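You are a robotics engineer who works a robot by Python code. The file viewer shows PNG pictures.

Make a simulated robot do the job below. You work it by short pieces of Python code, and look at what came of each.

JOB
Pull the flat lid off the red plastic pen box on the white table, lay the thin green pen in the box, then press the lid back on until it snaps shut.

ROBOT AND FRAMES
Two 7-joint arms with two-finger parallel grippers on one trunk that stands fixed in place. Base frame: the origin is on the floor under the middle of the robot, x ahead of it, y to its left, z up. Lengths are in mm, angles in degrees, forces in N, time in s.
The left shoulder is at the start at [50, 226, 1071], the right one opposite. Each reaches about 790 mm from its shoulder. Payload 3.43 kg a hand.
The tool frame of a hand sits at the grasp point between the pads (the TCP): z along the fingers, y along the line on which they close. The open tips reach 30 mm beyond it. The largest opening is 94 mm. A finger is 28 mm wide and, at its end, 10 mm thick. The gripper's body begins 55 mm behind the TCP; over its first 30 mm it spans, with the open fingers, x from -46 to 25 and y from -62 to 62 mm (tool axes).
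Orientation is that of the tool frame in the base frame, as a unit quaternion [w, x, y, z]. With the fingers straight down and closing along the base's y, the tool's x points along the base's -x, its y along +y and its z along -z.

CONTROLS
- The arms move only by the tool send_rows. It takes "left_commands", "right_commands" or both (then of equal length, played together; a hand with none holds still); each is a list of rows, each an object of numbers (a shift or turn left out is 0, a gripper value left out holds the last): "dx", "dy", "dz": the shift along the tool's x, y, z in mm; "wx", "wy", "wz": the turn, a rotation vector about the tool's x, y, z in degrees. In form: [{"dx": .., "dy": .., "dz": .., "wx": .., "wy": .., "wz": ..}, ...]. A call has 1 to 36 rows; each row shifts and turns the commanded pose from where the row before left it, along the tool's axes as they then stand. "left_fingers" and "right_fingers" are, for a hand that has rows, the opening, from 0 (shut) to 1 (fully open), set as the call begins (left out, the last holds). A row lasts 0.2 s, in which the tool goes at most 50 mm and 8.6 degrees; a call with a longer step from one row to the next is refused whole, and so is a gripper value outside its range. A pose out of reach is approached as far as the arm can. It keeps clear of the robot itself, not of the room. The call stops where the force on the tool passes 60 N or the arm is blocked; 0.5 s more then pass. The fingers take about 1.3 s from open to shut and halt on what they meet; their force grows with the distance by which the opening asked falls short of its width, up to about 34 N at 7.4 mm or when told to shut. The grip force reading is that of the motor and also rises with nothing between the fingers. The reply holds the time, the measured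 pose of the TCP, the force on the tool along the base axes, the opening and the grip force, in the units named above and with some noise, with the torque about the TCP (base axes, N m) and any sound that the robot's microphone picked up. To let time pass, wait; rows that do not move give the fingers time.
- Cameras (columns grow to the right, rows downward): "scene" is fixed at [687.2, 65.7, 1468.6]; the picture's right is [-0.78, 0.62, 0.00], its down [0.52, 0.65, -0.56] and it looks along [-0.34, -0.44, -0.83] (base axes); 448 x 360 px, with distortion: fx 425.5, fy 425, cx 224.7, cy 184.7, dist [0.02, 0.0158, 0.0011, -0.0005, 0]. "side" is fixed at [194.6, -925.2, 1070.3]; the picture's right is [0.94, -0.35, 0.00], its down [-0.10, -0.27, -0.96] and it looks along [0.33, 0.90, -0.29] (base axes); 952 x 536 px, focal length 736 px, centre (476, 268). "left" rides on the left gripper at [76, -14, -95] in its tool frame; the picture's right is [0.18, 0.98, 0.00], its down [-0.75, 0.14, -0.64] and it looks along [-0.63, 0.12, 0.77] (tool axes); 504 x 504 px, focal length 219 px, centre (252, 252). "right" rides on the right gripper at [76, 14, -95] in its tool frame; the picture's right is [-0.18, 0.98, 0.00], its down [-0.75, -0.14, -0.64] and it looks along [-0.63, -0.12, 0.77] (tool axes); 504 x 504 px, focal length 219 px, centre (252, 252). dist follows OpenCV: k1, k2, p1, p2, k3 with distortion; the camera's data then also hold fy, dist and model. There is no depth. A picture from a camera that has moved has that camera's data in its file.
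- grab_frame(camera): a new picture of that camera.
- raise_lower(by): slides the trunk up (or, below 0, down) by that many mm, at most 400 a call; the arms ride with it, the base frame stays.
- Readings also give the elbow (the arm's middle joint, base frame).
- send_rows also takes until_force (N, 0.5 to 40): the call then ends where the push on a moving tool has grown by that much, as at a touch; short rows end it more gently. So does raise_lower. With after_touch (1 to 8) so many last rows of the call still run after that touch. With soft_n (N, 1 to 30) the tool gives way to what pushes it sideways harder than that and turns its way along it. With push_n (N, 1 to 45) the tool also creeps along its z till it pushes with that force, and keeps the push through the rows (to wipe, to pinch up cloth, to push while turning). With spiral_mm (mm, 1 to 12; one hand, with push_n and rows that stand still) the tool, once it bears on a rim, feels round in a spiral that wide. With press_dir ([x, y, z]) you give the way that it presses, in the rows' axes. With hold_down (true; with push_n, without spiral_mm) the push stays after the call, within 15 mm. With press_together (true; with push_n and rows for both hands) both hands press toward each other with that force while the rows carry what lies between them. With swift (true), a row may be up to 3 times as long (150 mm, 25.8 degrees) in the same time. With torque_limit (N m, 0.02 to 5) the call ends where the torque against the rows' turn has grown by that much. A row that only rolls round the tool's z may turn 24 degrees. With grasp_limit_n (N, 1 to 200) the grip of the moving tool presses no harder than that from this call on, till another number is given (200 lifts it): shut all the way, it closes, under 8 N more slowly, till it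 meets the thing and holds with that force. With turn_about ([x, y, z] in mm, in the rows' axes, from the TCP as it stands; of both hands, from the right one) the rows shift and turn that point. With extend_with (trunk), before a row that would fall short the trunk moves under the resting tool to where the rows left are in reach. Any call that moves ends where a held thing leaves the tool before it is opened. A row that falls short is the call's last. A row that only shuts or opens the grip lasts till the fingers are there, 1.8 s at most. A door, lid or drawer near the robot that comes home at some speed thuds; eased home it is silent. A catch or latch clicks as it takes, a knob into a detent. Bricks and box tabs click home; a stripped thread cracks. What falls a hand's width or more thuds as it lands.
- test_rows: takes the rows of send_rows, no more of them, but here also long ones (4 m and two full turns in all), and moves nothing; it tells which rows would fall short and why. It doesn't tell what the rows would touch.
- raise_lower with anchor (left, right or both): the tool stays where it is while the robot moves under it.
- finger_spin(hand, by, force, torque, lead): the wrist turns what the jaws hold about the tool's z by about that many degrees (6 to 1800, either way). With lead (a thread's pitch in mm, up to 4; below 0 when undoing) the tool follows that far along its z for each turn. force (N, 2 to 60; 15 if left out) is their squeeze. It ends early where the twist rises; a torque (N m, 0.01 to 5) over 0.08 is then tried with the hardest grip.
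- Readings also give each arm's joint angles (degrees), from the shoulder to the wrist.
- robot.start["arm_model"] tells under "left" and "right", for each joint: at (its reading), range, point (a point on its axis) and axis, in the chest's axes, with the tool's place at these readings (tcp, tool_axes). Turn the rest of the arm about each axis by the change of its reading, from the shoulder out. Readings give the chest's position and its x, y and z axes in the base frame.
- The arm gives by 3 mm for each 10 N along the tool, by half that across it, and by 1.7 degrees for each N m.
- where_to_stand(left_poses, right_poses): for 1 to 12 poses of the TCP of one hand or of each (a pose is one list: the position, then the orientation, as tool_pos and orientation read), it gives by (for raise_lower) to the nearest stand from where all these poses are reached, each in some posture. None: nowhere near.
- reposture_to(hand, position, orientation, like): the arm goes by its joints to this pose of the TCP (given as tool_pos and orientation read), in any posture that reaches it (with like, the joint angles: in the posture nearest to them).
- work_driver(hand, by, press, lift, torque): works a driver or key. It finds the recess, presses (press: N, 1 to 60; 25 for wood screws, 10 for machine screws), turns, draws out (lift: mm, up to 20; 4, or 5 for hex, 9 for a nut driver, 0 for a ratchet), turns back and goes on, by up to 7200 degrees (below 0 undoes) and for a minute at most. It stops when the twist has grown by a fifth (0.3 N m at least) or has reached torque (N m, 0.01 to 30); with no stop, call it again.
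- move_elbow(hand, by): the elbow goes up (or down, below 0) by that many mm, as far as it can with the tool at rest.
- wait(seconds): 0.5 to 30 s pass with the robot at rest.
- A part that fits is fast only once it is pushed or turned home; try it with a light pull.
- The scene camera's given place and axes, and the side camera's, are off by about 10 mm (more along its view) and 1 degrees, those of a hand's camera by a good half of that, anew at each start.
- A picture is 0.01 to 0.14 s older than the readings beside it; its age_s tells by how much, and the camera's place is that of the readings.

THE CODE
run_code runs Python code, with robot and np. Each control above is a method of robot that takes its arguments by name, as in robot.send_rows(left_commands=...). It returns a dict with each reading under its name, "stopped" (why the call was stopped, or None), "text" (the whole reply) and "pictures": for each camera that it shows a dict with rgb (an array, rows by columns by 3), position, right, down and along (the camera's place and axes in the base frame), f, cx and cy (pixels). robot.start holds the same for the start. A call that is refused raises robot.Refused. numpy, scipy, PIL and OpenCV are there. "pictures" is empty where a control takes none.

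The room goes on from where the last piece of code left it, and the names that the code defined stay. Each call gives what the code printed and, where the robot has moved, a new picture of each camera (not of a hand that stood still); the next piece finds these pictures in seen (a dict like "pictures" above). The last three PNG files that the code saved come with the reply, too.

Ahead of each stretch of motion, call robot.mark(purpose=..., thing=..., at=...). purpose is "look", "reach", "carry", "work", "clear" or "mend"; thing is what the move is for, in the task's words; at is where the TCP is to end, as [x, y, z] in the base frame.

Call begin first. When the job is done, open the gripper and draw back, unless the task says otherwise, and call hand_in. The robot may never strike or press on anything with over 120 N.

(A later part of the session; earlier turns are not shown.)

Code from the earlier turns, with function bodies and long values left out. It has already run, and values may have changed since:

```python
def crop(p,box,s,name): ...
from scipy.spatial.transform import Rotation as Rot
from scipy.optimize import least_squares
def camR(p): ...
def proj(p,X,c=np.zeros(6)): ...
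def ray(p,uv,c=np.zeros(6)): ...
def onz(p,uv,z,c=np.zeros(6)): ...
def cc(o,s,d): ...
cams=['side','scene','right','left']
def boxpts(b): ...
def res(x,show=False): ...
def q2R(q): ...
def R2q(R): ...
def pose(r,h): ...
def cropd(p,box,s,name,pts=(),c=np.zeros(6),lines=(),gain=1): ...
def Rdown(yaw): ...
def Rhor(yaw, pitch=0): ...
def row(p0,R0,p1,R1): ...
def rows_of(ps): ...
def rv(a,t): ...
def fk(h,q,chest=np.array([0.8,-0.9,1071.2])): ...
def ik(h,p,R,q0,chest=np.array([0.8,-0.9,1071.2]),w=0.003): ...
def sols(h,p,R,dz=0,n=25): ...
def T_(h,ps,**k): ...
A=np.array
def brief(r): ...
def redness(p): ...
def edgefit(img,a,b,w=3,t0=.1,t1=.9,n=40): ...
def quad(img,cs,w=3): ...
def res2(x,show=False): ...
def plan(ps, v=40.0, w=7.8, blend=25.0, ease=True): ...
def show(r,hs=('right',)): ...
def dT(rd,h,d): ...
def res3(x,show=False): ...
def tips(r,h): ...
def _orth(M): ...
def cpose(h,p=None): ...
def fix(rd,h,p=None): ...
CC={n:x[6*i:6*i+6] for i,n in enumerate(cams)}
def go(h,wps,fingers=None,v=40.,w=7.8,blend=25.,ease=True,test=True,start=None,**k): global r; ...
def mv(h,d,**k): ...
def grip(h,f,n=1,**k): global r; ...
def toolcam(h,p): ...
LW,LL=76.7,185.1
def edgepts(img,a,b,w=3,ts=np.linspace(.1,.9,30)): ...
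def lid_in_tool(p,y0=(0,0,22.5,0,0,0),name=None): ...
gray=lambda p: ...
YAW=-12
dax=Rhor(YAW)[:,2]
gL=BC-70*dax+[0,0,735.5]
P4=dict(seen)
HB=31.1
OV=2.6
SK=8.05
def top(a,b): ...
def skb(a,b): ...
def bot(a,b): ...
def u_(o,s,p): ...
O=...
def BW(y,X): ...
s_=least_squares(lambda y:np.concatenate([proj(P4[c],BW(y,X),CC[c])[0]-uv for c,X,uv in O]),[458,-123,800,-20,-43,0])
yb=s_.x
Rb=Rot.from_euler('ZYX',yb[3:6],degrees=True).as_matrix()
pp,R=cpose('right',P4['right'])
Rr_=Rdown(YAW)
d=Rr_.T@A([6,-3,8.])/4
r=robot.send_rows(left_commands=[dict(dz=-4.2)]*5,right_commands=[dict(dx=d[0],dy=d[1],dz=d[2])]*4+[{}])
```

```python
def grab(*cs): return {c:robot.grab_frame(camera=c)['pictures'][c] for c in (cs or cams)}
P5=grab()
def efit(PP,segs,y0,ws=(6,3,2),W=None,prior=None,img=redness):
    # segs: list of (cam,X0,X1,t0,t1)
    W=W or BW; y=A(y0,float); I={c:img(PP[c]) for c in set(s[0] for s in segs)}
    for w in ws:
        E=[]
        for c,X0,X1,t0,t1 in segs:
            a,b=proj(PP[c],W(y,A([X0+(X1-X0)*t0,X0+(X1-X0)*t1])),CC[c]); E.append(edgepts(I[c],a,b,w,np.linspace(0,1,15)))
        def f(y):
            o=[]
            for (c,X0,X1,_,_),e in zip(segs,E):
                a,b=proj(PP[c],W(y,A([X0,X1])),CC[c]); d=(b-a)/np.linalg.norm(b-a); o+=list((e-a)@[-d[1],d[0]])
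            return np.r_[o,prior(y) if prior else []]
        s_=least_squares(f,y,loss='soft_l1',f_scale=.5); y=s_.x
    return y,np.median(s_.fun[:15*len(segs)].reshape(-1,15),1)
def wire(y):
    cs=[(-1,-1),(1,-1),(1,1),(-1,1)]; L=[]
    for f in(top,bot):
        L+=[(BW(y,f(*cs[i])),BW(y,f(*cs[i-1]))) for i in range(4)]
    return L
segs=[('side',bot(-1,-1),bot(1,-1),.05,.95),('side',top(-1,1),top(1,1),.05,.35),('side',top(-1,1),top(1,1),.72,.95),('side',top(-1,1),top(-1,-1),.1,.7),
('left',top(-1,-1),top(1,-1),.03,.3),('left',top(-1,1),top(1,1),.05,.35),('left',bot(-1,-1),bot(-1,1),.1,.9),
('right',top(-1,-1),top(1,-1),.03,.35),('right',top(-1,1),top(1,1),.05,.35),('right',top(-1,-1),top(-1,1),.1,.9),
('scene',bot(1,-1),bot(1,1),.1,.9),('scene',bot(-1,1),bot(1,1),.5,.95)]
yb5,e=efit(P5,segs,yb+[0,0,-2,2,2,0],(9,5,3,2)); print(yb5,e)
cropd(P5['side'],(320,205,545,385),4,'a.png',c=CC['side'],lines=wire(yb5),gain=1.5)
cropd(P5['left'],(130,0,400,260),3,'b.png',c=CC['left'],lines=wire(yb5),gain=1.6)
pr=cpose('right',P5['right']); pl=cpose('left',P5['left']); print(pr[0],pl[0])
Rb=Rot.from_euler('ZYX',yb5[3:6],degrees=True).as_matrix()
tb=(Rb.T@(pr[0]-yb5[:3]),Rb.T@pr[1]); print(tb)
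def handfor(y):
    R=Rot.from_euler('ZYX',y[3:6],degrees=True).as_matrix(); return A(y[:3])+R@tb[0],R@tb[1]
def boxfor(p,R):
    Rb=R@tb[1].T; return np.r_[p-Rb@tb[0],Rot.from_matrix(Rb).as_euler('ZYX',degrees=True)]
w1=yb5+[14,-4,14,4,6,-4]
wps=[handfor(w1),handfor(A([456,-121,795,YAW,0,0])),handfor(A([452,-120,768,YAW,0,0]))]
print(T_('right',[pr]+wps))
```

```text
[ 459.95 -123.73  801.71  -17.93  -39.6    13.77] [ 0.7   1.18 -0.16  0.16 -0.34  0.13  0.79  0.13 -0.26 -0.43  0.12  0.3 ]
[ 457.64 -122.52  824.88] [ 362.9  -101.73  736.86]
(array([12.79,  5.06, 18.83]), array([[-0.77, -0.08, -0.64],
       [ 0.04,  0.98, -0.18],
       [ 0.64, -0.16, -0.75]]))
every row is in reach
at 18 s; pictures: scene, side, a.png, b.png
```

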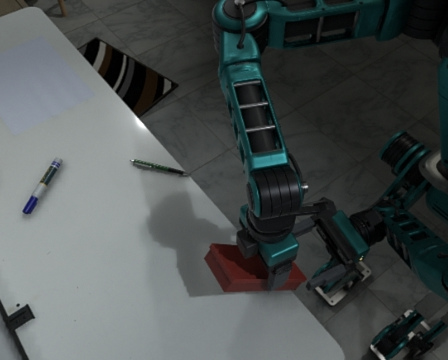

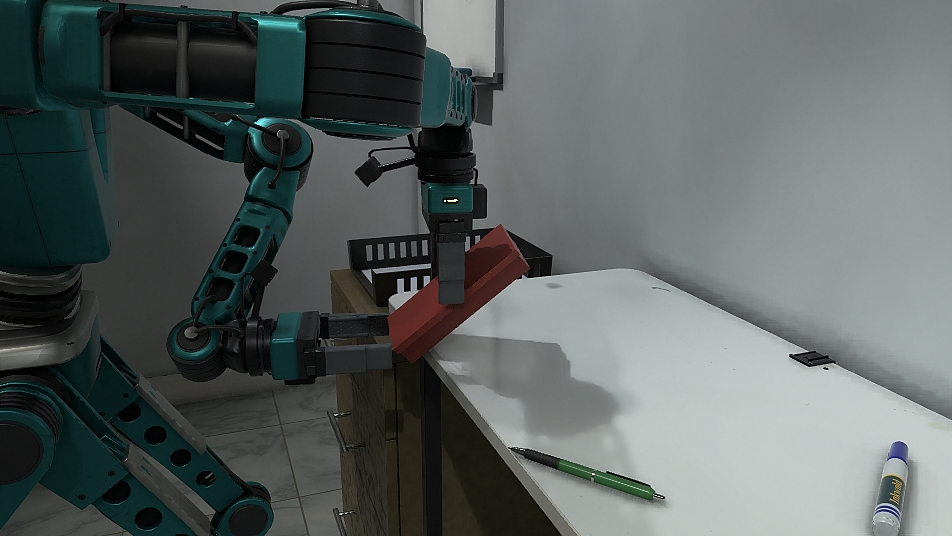

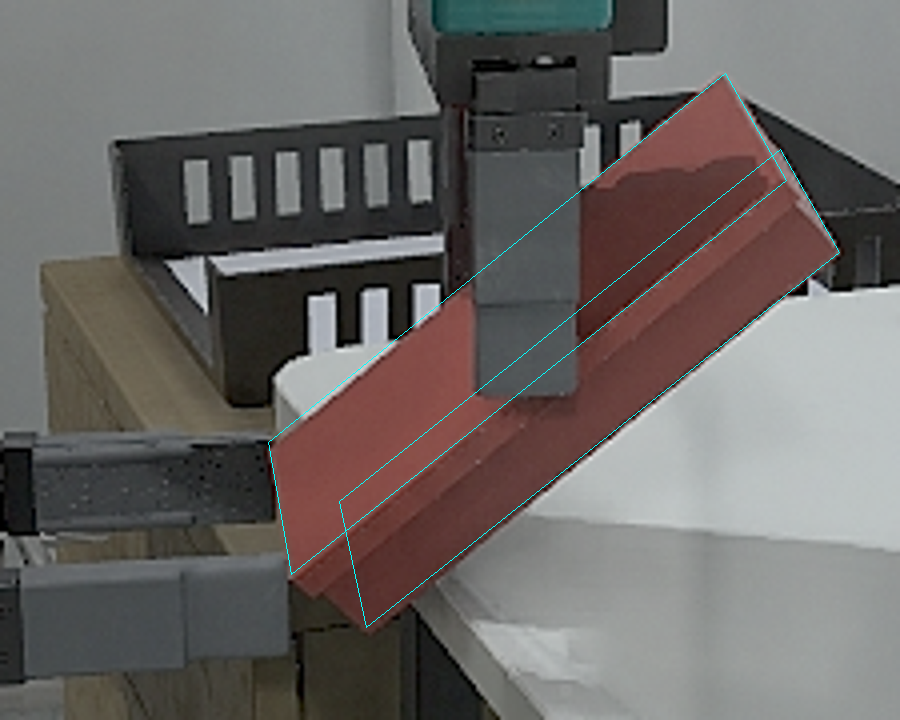

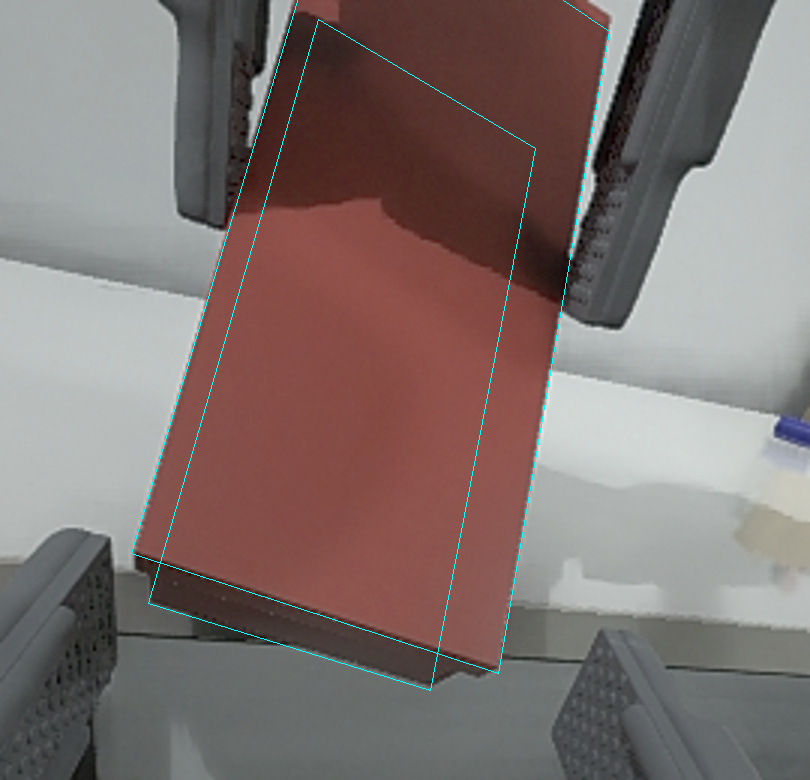

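```python
def boxsamples():
    o=[]
    for f in(top,skb,bot):
        cs=[f(*c) for c in[(-1,-1),(1,-1),(1,1),(-1,1)]]
        for i in range(4): o+=list(np.linspace(cs[i],cs[i-1],60))
    return A(o)
BS=boxsamples()
def clear(y,pl,gap=94):
    X=BW(y,BS); q=(X-pl[0])@pl[1]; dm=[]
    for sy in(-1,1):
        c=A([0,sy*(gap/2+7),-12]); hs=A([14.5,7,42]); dm.append(np.linalg.norm(np.clip(np.abs(q-c)-hs,0,None),axis=1).min())
    dt=np.linalg.norm(np.c_[np.clip(430-X[:,0],0,None),np.clip(X[:,2]-730,0,None)],axis=1).min()
    return A(dm+[dt])
w1=yb5+[0,-1,12,2,4,-2]
wps=[handfor(w1),handfor(A([455,-121,795,YAW-1,-12,3])),handfor(A([452,-120,770,YAW,0,0]))]
pth=plan([pr]+wps,v=12,w=5,blend=8)
cl=A([clear(boxfor(*p),pl) for p in plan([pr]+wps,v=4,w=2,blend=8)]); print(cl.T)
rows=rows_of(pth); t=robot.test_rows(right_commands=rows)['text']; print(len(rows),t)
if cl[1:].min()>=min(cl[0].min(),3) and 'every row' in t:
    robot.mark(purpose='mend',thing='red pen box, turn it level again',at=wps[-1][0].round().tolist())
    r=robot.send_rows(right_commands=rows); show(r,('left','right'))
```

```text
[[ 2.55  2.59  3.4   6.92  9.76  9.61  7.67  6.31  5.84  6.14  6.47  6.77  7.05  7.31  7.54  7.76  8.01  8.38  8.78  9.18  9.55  9.91 10.25 10.45 10.54]
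 [15.46 14.86 13.67 12.52 12.15 12.21 12.3  12.1  11.94 11.88 12.05 12.47 13.13 14.04 14.93 14.63 14.34 13.98 13.57 13.22 12.87 12.55 12.25 12.01 11.9 ]
 [ 2.18  4.53  8.93 13.99 17.41 19.07 20.31 21.43 22.45 23.36 24.16 24.87 25.48 25.99 26.38 26.64 26.26 24.56 22.19 19.7  17.15 14.54 11.79  9.89  8.9 ]]
10 every row is in reach
t 20.6 stopped None {"right joints allow a turn about the tool's z of": [310.0, -40.0]}
  left [363.6, -103.3, 735.7] [0.076, 0.704, -0.074, 0.703] F [-0.3, -0.2, 0.0] T [-0.02, 0.03, 0.01] gap 94.3 0.0 [63.4, -17.1, -140.8, 87.5, -14.4, -109.5, -48.0]
  right [465.9, -119.2, 787.4] [-0.347, 0.091, 0.932, -0.055] F [0.6, -0.6, 0.0] T [0.02, -0.03, 0.0] gap 77.3 33.6 [77.5, 9.7, -95.5, 43.3, -71.5, 111.3, -132.8]
at 21 s; pictures: scene, right, left, side
```

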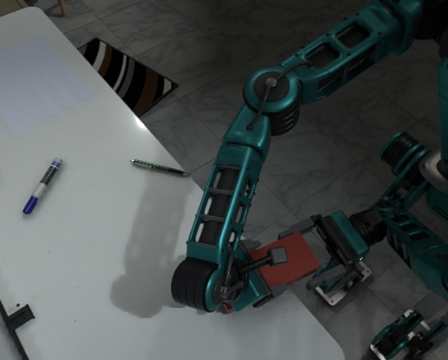

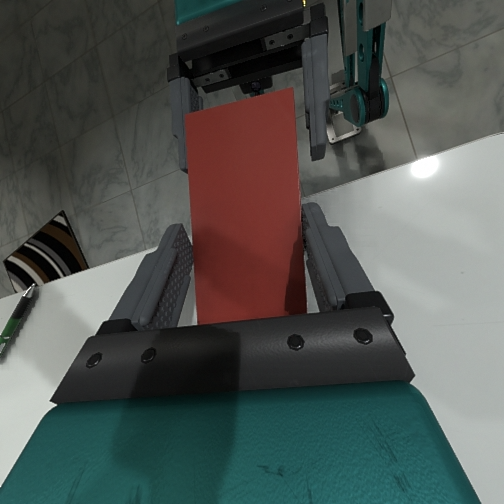

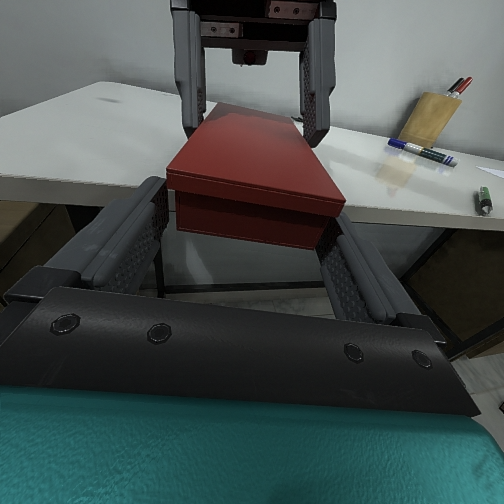

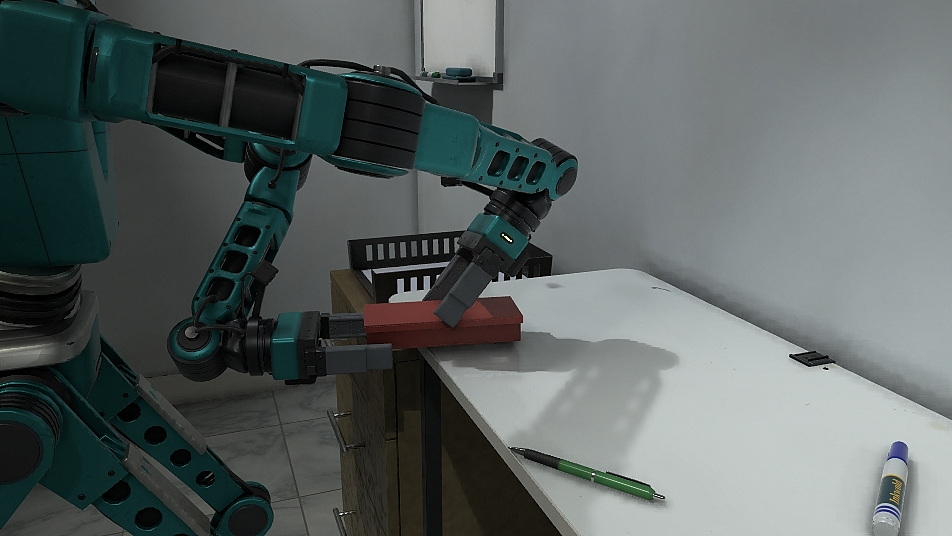

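```python
P6=grab()
segs=[('side',bot(-1,-1),bot(1,-1),.25,.95),('side',top(-1,1),top(1,1),.05,.35),('side',top(-1,1),top(1,1),.8,.97),('side',bot(1,-1),bot(1,-1)+[0,0,22],.15,.85),
('left',top(-1,-1),top(1,-1),.05,.35),('left',top(-1,1),top(1,1),.03,.3),('left',bot(-1,-1),bot(-1,1),.1,.9),
('right',top(-1,-1),top(1,-1),.03,.35),('right',top(-1,1),top(1,1),.05,.35),('right',top(-1,-1),top(-1,1),.1,.9),
('scene',top(-1,-1),top(-1,1),.1,.9)]
yb6,e=efit(P6,segs,[452,-120,770,YAW,0,0],(5,3,2)); print(yb6,e)
pl=cpose('left',P6['left']); print(pl[0],Rot.from_matrix(pl[1]@Rhor(0).T).as_euler('ZYX',degrees=True))
print('box centre in left tool',(yb6[:3]-pl[0])@pl[1],'near end',(BW(yb6,top(-1,0))-pl[0])@pl[1])
print([BW(yb6,bot(a,b)) for a in(-1,1) for b in(-1,1)])
cropd(P6['side'],(310,280,535,385),5,'a.png',list(tips(r,'left').values()),c=CC['side'],lines=wire(yb6),gain=1.5)
cropd(P6['left'],(130,90,380,280),4,'b.png',c=CC['left'],lines=wire(yb6)+[(A([430,-300,730]),A([430,0,730]))],gain=1.6)
```

```text
[ 452.66 -121.35  770.06  -12.4     0.14    0.36] [ 0.58  1.38 -0.08 -0.48 -0.03 -1.69 -0.09  0.64  0.27  0.61 -0.73]
[ 363.61 -100.93  737.25] [-12.17   0.07  -0.23]
box centre in left tool [32.91  1.33 91.32] near end [33.03  0.95 -1.23]
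[array([ 357.1 , -136.75,  738.95]), array([372.45, -66.92, 739.4 ]), array([ 532.81, -175.37,  738.51]), array([ 548.16, -105.53,  738.96])]
at 21 s; pictures: a.png, b.png
```

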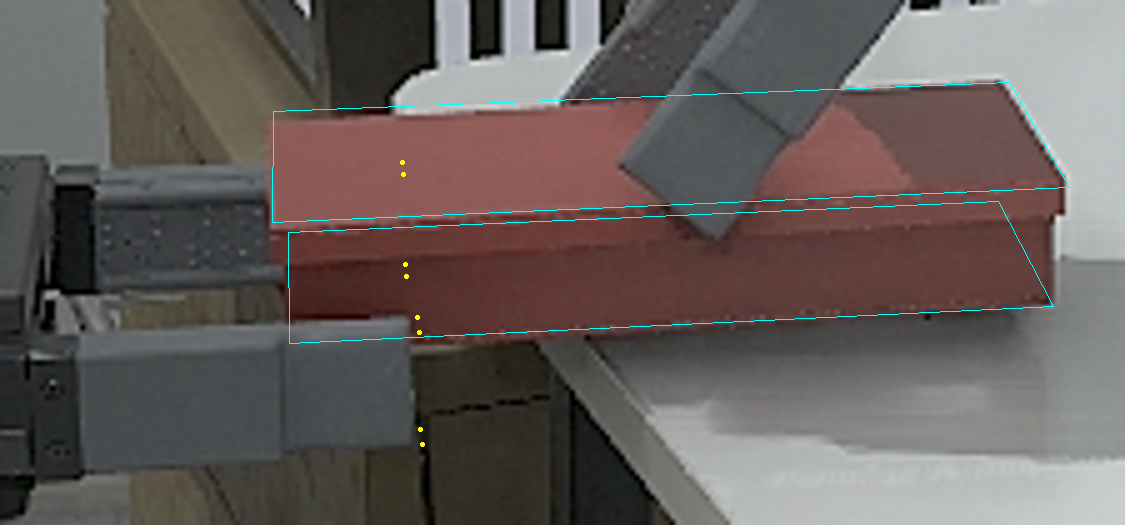

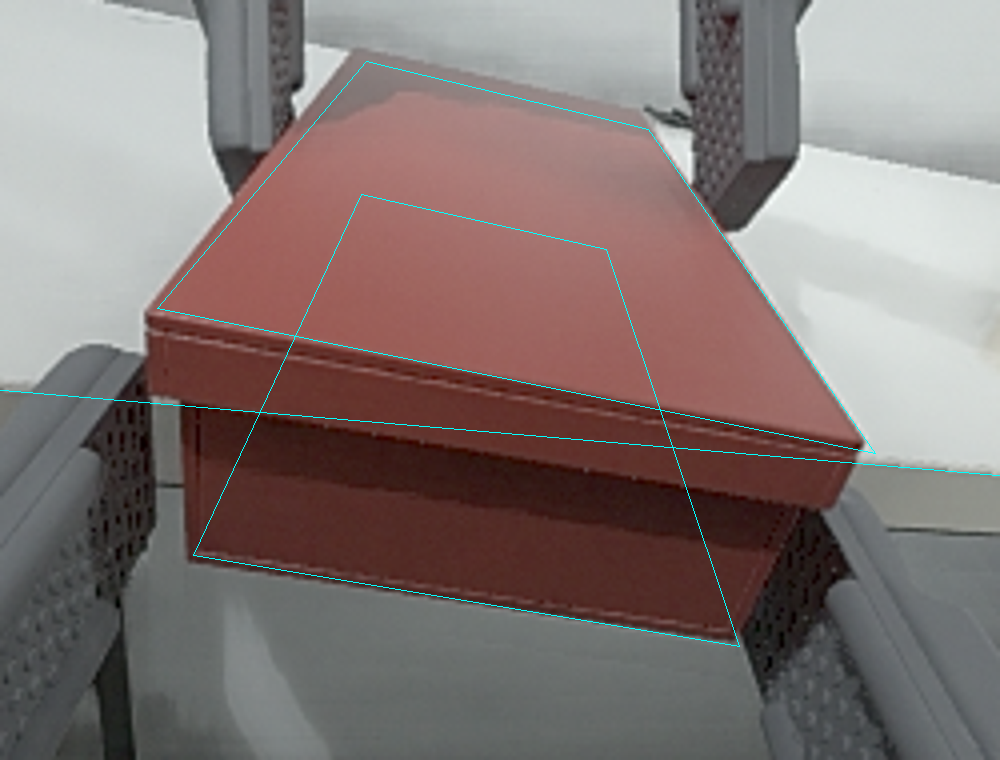

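```python
pr=cpose('right'); 
def drows(R,d,n): 
    e=R.T@A(d,float)/n; return [dict(dx=float(e[0]),dy=float(e[1]),dz=float(e[2]))]*n
robot.mark(purpose='carry',thing='red pen box, set down between the left fingers',at=(pr[0]-[0,0,9]).round().tolist())
r=robot.send_rows(left_commands=[dict(dz=5.)]*4+[{}]*4,right_commands=drows(pr[1],[0,0,-7],4)+drows(pr[1],[0,0,-4],4),until_force=3); show(r,('left','right'))
P7=grab()
cropd(P7['side'],(310,280,535,385),5,'a.png',gain=1.5)
cropd(P7['left'],(130,90,380,300),4,'b.png',gain=1.6)
```

```text
t 22.6 stopped stopped in row 8 (right hand): the force on the tool changed by as much as was asked; the commanded pose now lies on the row's line, as far along as the tool got {"left joints allow a turn about the tool's z of": [130.0, -250.0], "right joints allow a turn about the tool's z of": [310.0, -40.0], 'stopped in row 8 (right hand)': "the force on the tool changed by as much as was asked; the commanded pose now lies on the row's line, as far along as the tool got"}
  left [380.6, -106.9, 736.3] [0.076, 0.704, -0.074, 0.703] F [0.1, -0.2, -0.7] T [-0.01, -0.02, 0.03] gap 94.3 0.1 [61.0, -13.2, -135.3, 85.0, -20.6, -104.6, -52.7]
  right [465.8, -119.5, 780.2] [-0.348, 0.091, 0.931, -0.054] F [0.1, -0.2, 0.5] T [0.04, 0.03, 0.01] gap 77.3 33.2 [76.8, 9.2, -95.8, 42.2, -71.9, 110.8, -133.7]
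at 23 s; pictures: scene, right, left, side, a.png, b.png
```

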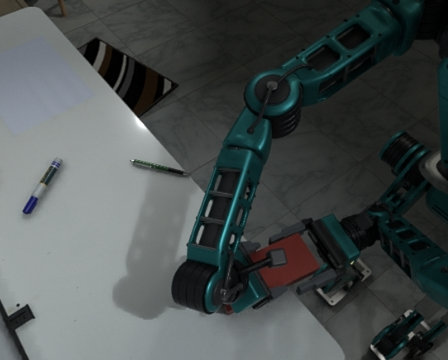

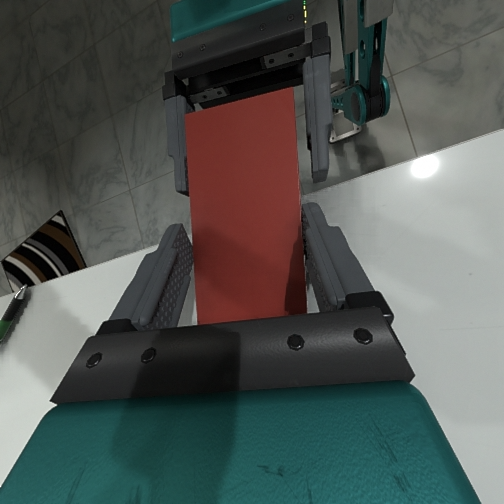

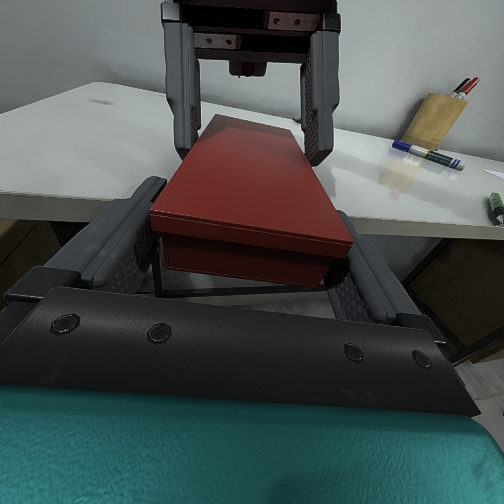

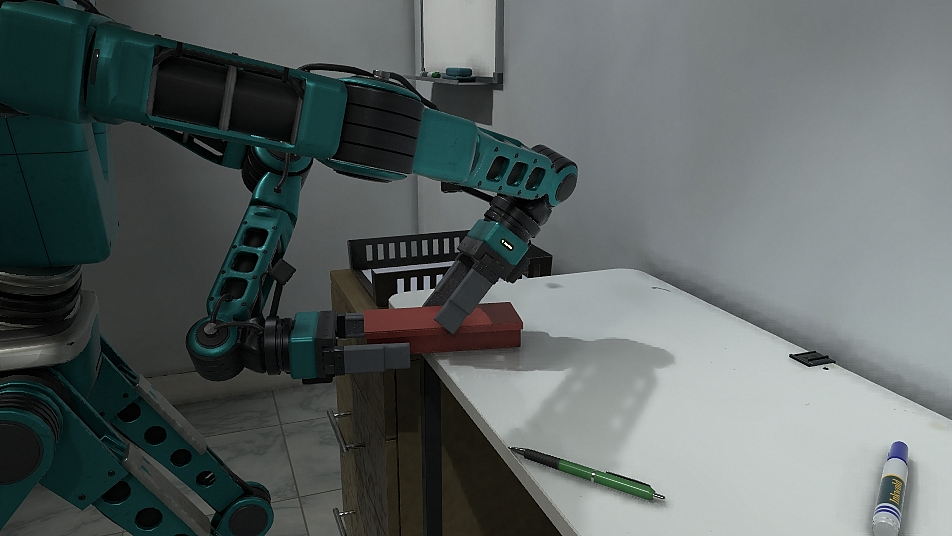

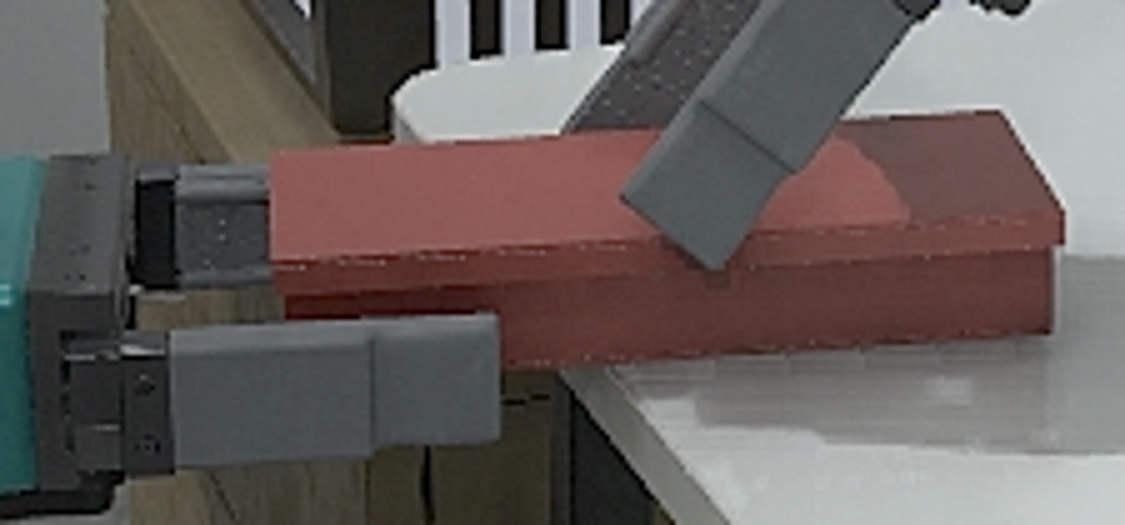

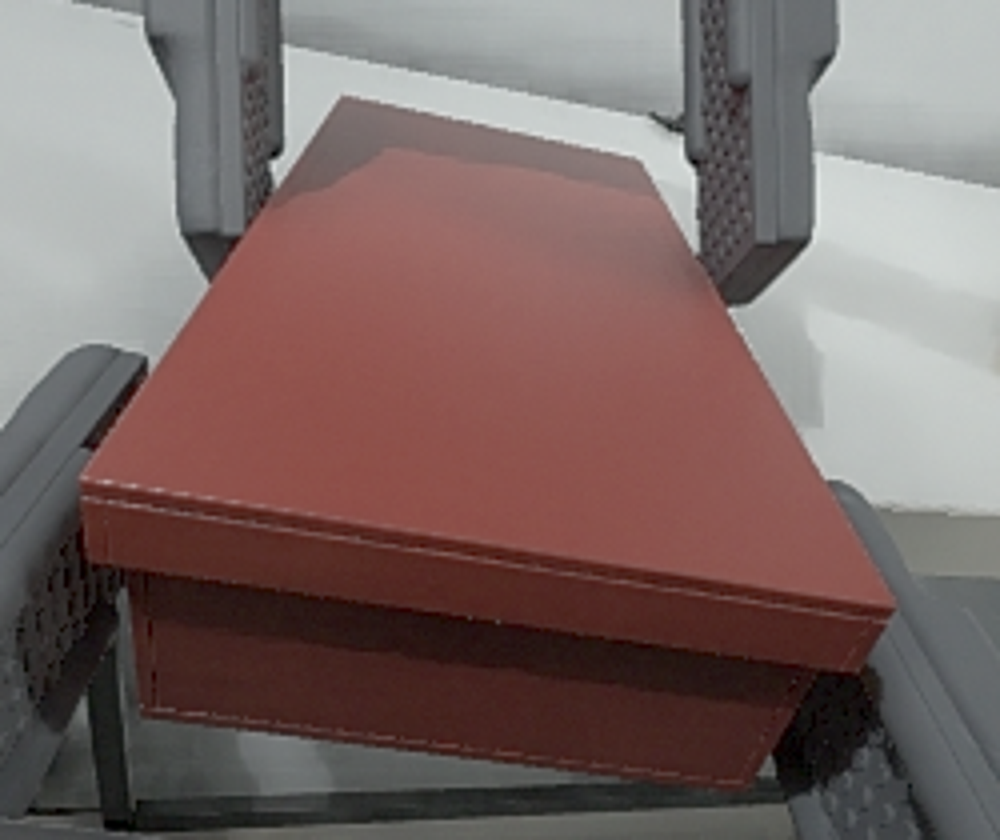

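```python
robot.mark(purpose='mend',thing='flat lid of the red pen box, grip it square again',at=[452,-121,784])
grip('right',1)
pr=cpose('right'); print(pr[0])
pth=plan([pr,(A([452.3,-121.3,785.]),Rdown(-12.2))],v=10,w=7.5)
Rb=Rot.from_euler('z',-12.2,degrees=True).as_matrix()
for p_,R_ in pth:
    q=(p_+A([[sx*14,sy*47,30] for sx in(-1,1) for sy in(-1,1)])@R_.T-[452.3,-121.3,761])@Rb; print(np.abs(q[:,1]).min().round(1),q[:,0].min().round(),q[:,2].min().round(),end=' | ')
rows=rows_of(pth); t=robot.test_rows(right_commands=rows)['text']; print(t)
if 'every row' in t:
    r=robot.send_rows(right_commands=rows,left_commands=[{}]*len(rows),left_fingers=0); show(r,('left','right'))
P8=grab()
cropd(P8['side'],(310,280,535,385),5,'a.png',gain=1.5)
cropd(P8['left'],(130,90,380,300),4,'b.png',gain=1.6)
print(lid_in_tool(P8['right'],(0,0,24,0,0,0),'c.png'))
```

```text
t 23.4 stopped None {"right joints allow a turn about the tool's z of": [310.0, -40.0]}
  right [465.7, -119.5, 780.1] [-0.348, 0.091, 0.931, -0.054] F [0.4, -0.3, 1.3] T [-0.01, 0.02, 0.04] gap 94.2 0.0 [76.8, 9.2, -95.8, 42.3, -71.9, 110.8, -133.7]
[ 466.41 -119.36  782.23]
45.2 -20.0 -18.0 | 45.4 -20.0 -18.0 | 45.8 -19.0 -17.0 | 46.3 -18.0 -15.0 | 46.6 -17.0 -13.0 | 46.8 -16.0 -10.0 | 46.9 -15.0 -7.0 | 47.0 -14.0 -6.0 | every row is in reach
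t 25.3 stopped None {"left joints allow a turn about the tool's z of": [130.0, -250.0], "right joints allow a turn about the tool's z of": [280.0, -70.0]}
  left [380.6, -107.0, 736.3] [0.077, 0.703, -0.075, 0.703] F [-0.5, 0.8, -0.2] T [0.01, 0.0, -0.01] gap 74.9 34.4 [61.0, -13.2, -135.3, 85.0, -20.6, -104.5, -52.7]
  right [451.7, -121.8, 782.5] [0.002, 0.105, 0.994, 0.0] F [0.3, -0.5, -0.1] T [0.03, -0.02, 0.01] gap 94.2 0.1 [82.0, 32.9, -97.6, 96.9, -98.4, 79.1, -102.6]
(array([-0.47, -0.15, 21.88, -0.04,  0.75, -0.59]), np.float64(0.1250468781463739))
at 25 s; pictures: scene, right, left, side, a.png, b.png, c.png
```

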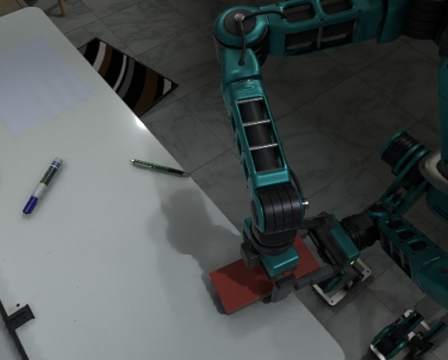

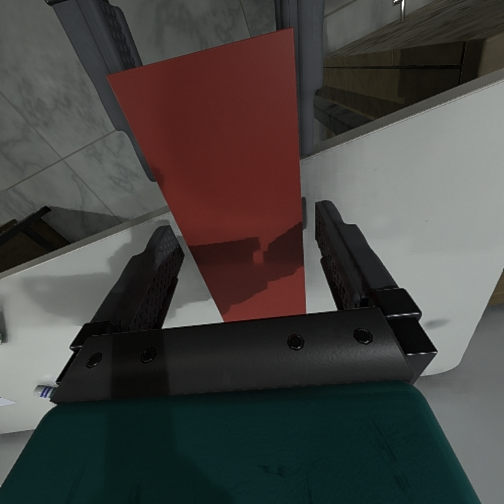

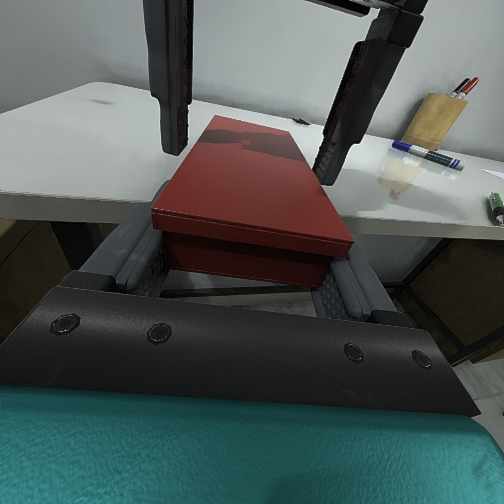

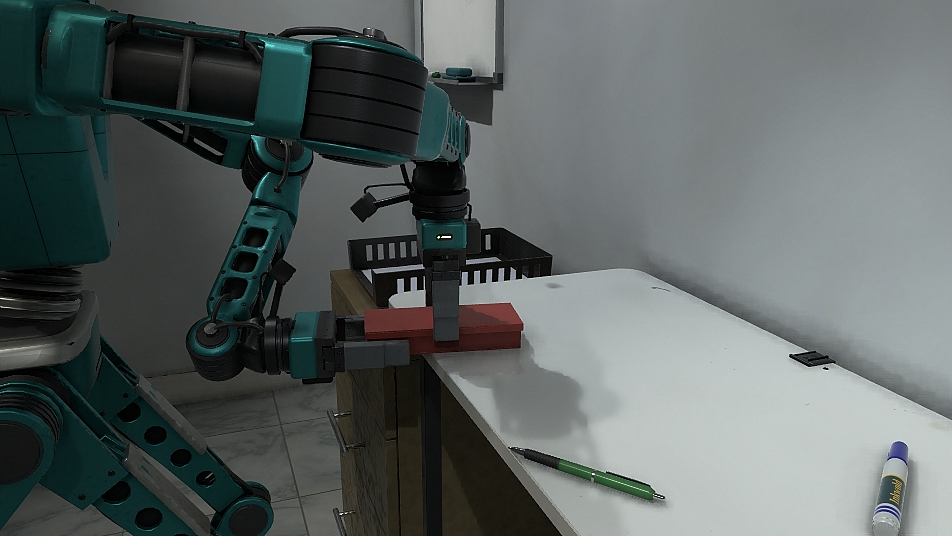

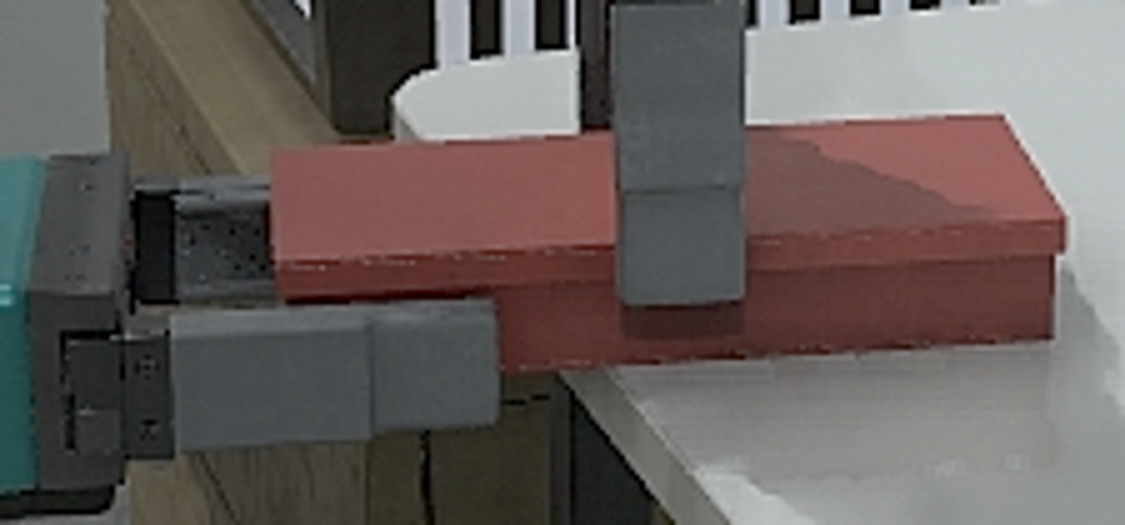

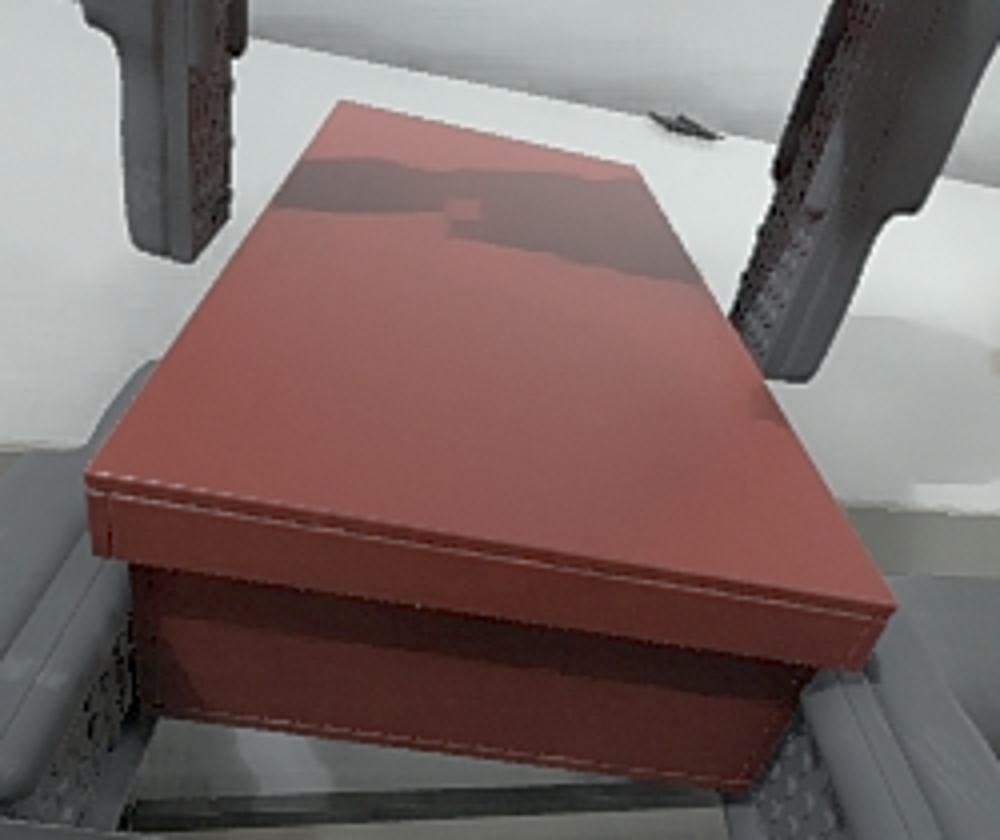

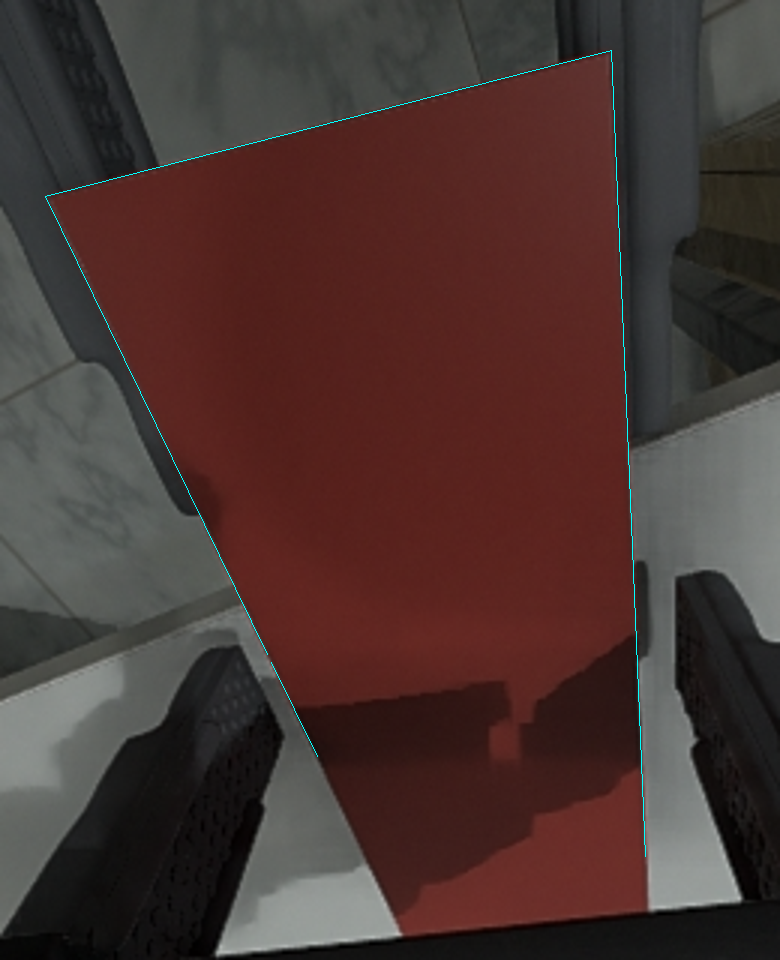

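```python
REF=dict(reading=pose(r,'right'),cam=cpose('right',P8['right']),lid=lid_in_tool(P8['right'],(0,0,24,0,0,0))[0],left=cpose('left',P8['left'])); print(REF)
for dx in(20,30,45,60,75):
    print(dx,robot.test_rows(right_commands=[dict(dx=dx,dz=-0.8),dict(dz=-30)])['text'][:170])
cropd(P8['left'],(135,200,200,290),11,'a.png',gain=2)
cropd(P8['left'],(300,230,375,320),11,'b.png',gain=2)
```

```text
{'reading': (array([ 451.7, -121.8,  782.5]), array([[-0.98,  0.21,  0.  ],
       [ 0.21,  0.98, -0.  ],
       [-0.  ,  0.  , -1.  ]])), 'cam': (array([ 451.64, -120.37,  783.28]), array([[-0.98,  0.21,  0.  ],
       [ 0.21,  0.98, -0.  ],
       [-0.  , -0.  , -1.  ]])), 'lid': array([-0.47, -0.15, 21.88, -0.04,  0.75, -0.59]), 'left': (array([ 382.8 , -106.98,  735.57]), array([[ 0.  , -0.21,  0.98],
       [ 0.  , -0.98, -0.21],
       [ 1.  ,  0.  ,  0.  ]]))}
20 every row is in reach
30 every row is in reach
45 every row is in reach
60 every row is in reach
75 every row is in reach
at 25 s; pictures: scene, side, a.png, b.png
```

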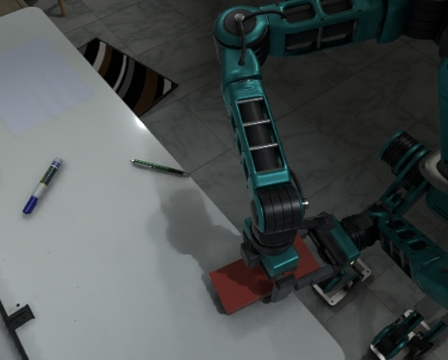

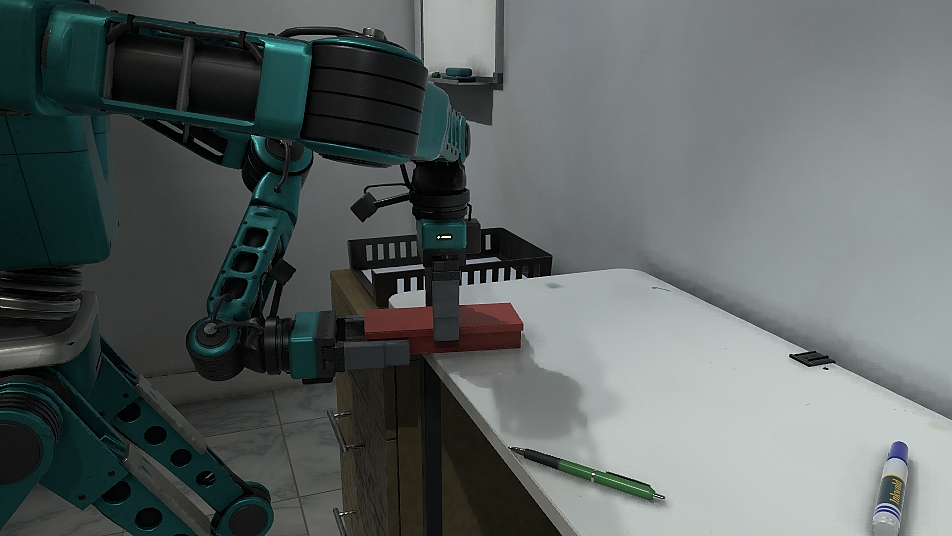

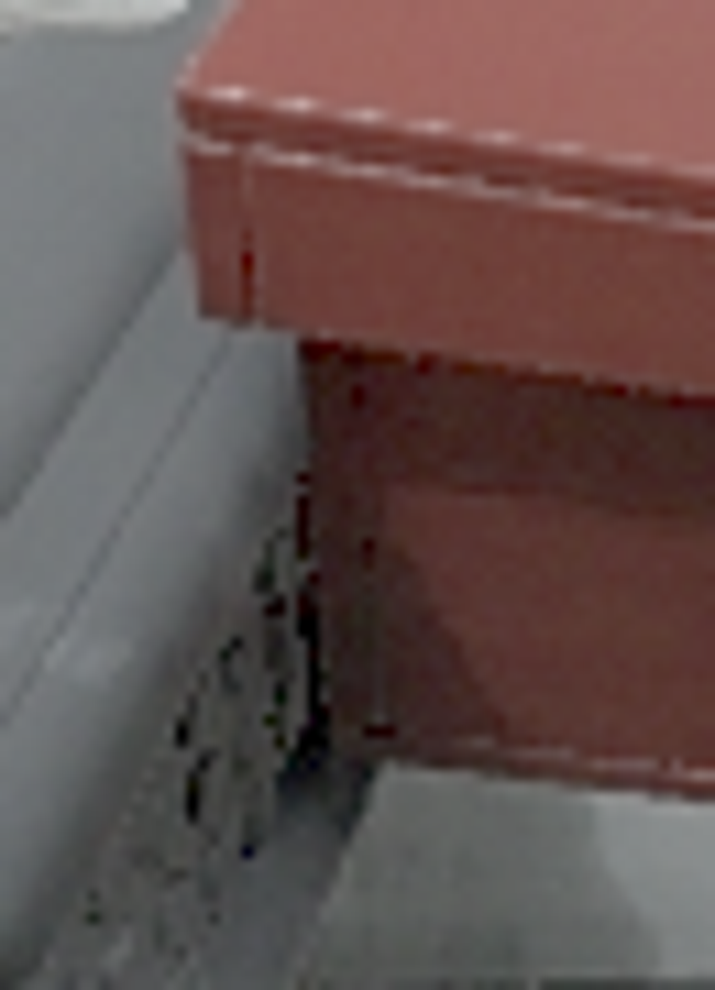

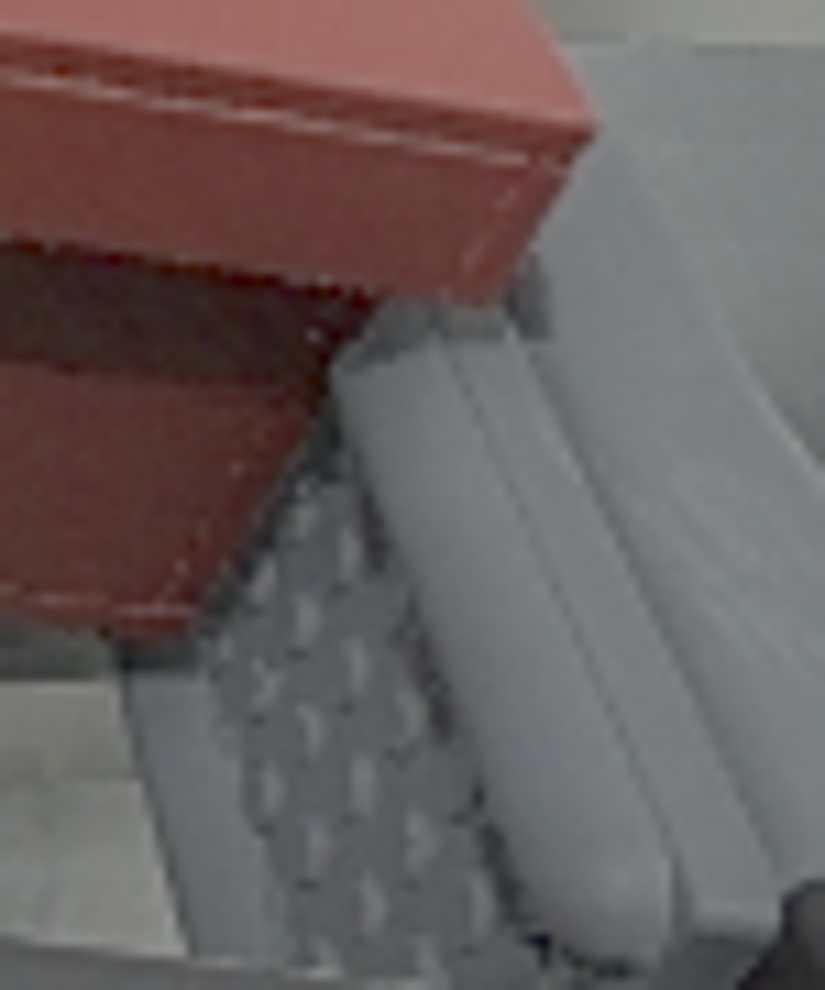

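```python
robot.mark(purpose='reach',thing='flat lid of the red pen box',at=[384,-107,785])
r=robot.send_rows(right_commands=[dict(dx=14,dy=-0.2,dz=-1.2,wy=0.4,wz=-0.4),dict(dx=26),dict(dx=20),dict(dx=8)]); show(r)
P9=grab('right','side'); y9=lid_in_tool(P9['right'],(-68.5,0,23,0,0,0),'c.png'); print(y9)
cropd(P9['side'],(310,280,535,385),5,'a.png',gain=1.5)
```

```text
t 26.5 stopped None {"right joints allow a turn about the tool's z of": [280.0, -80.0]}
  right [385.9, -108.0, 785.5] [-0.002, 0.105, 0.994, 0.001] F [-0.5, -0.1, 0.5] T [0.01, 0.01, -0.04] gap 94.2 0.0 [81.3, 35.7, -98.4, 111.6, -101.5, 80.1, -90.4]
(array([-67.41,   1.49,  24.04,   0.06,   0.76,  -0.63]), np.float64(0.10046758456038164))
at 26 s; pictures: scene, right, side, c.png, a.png
```

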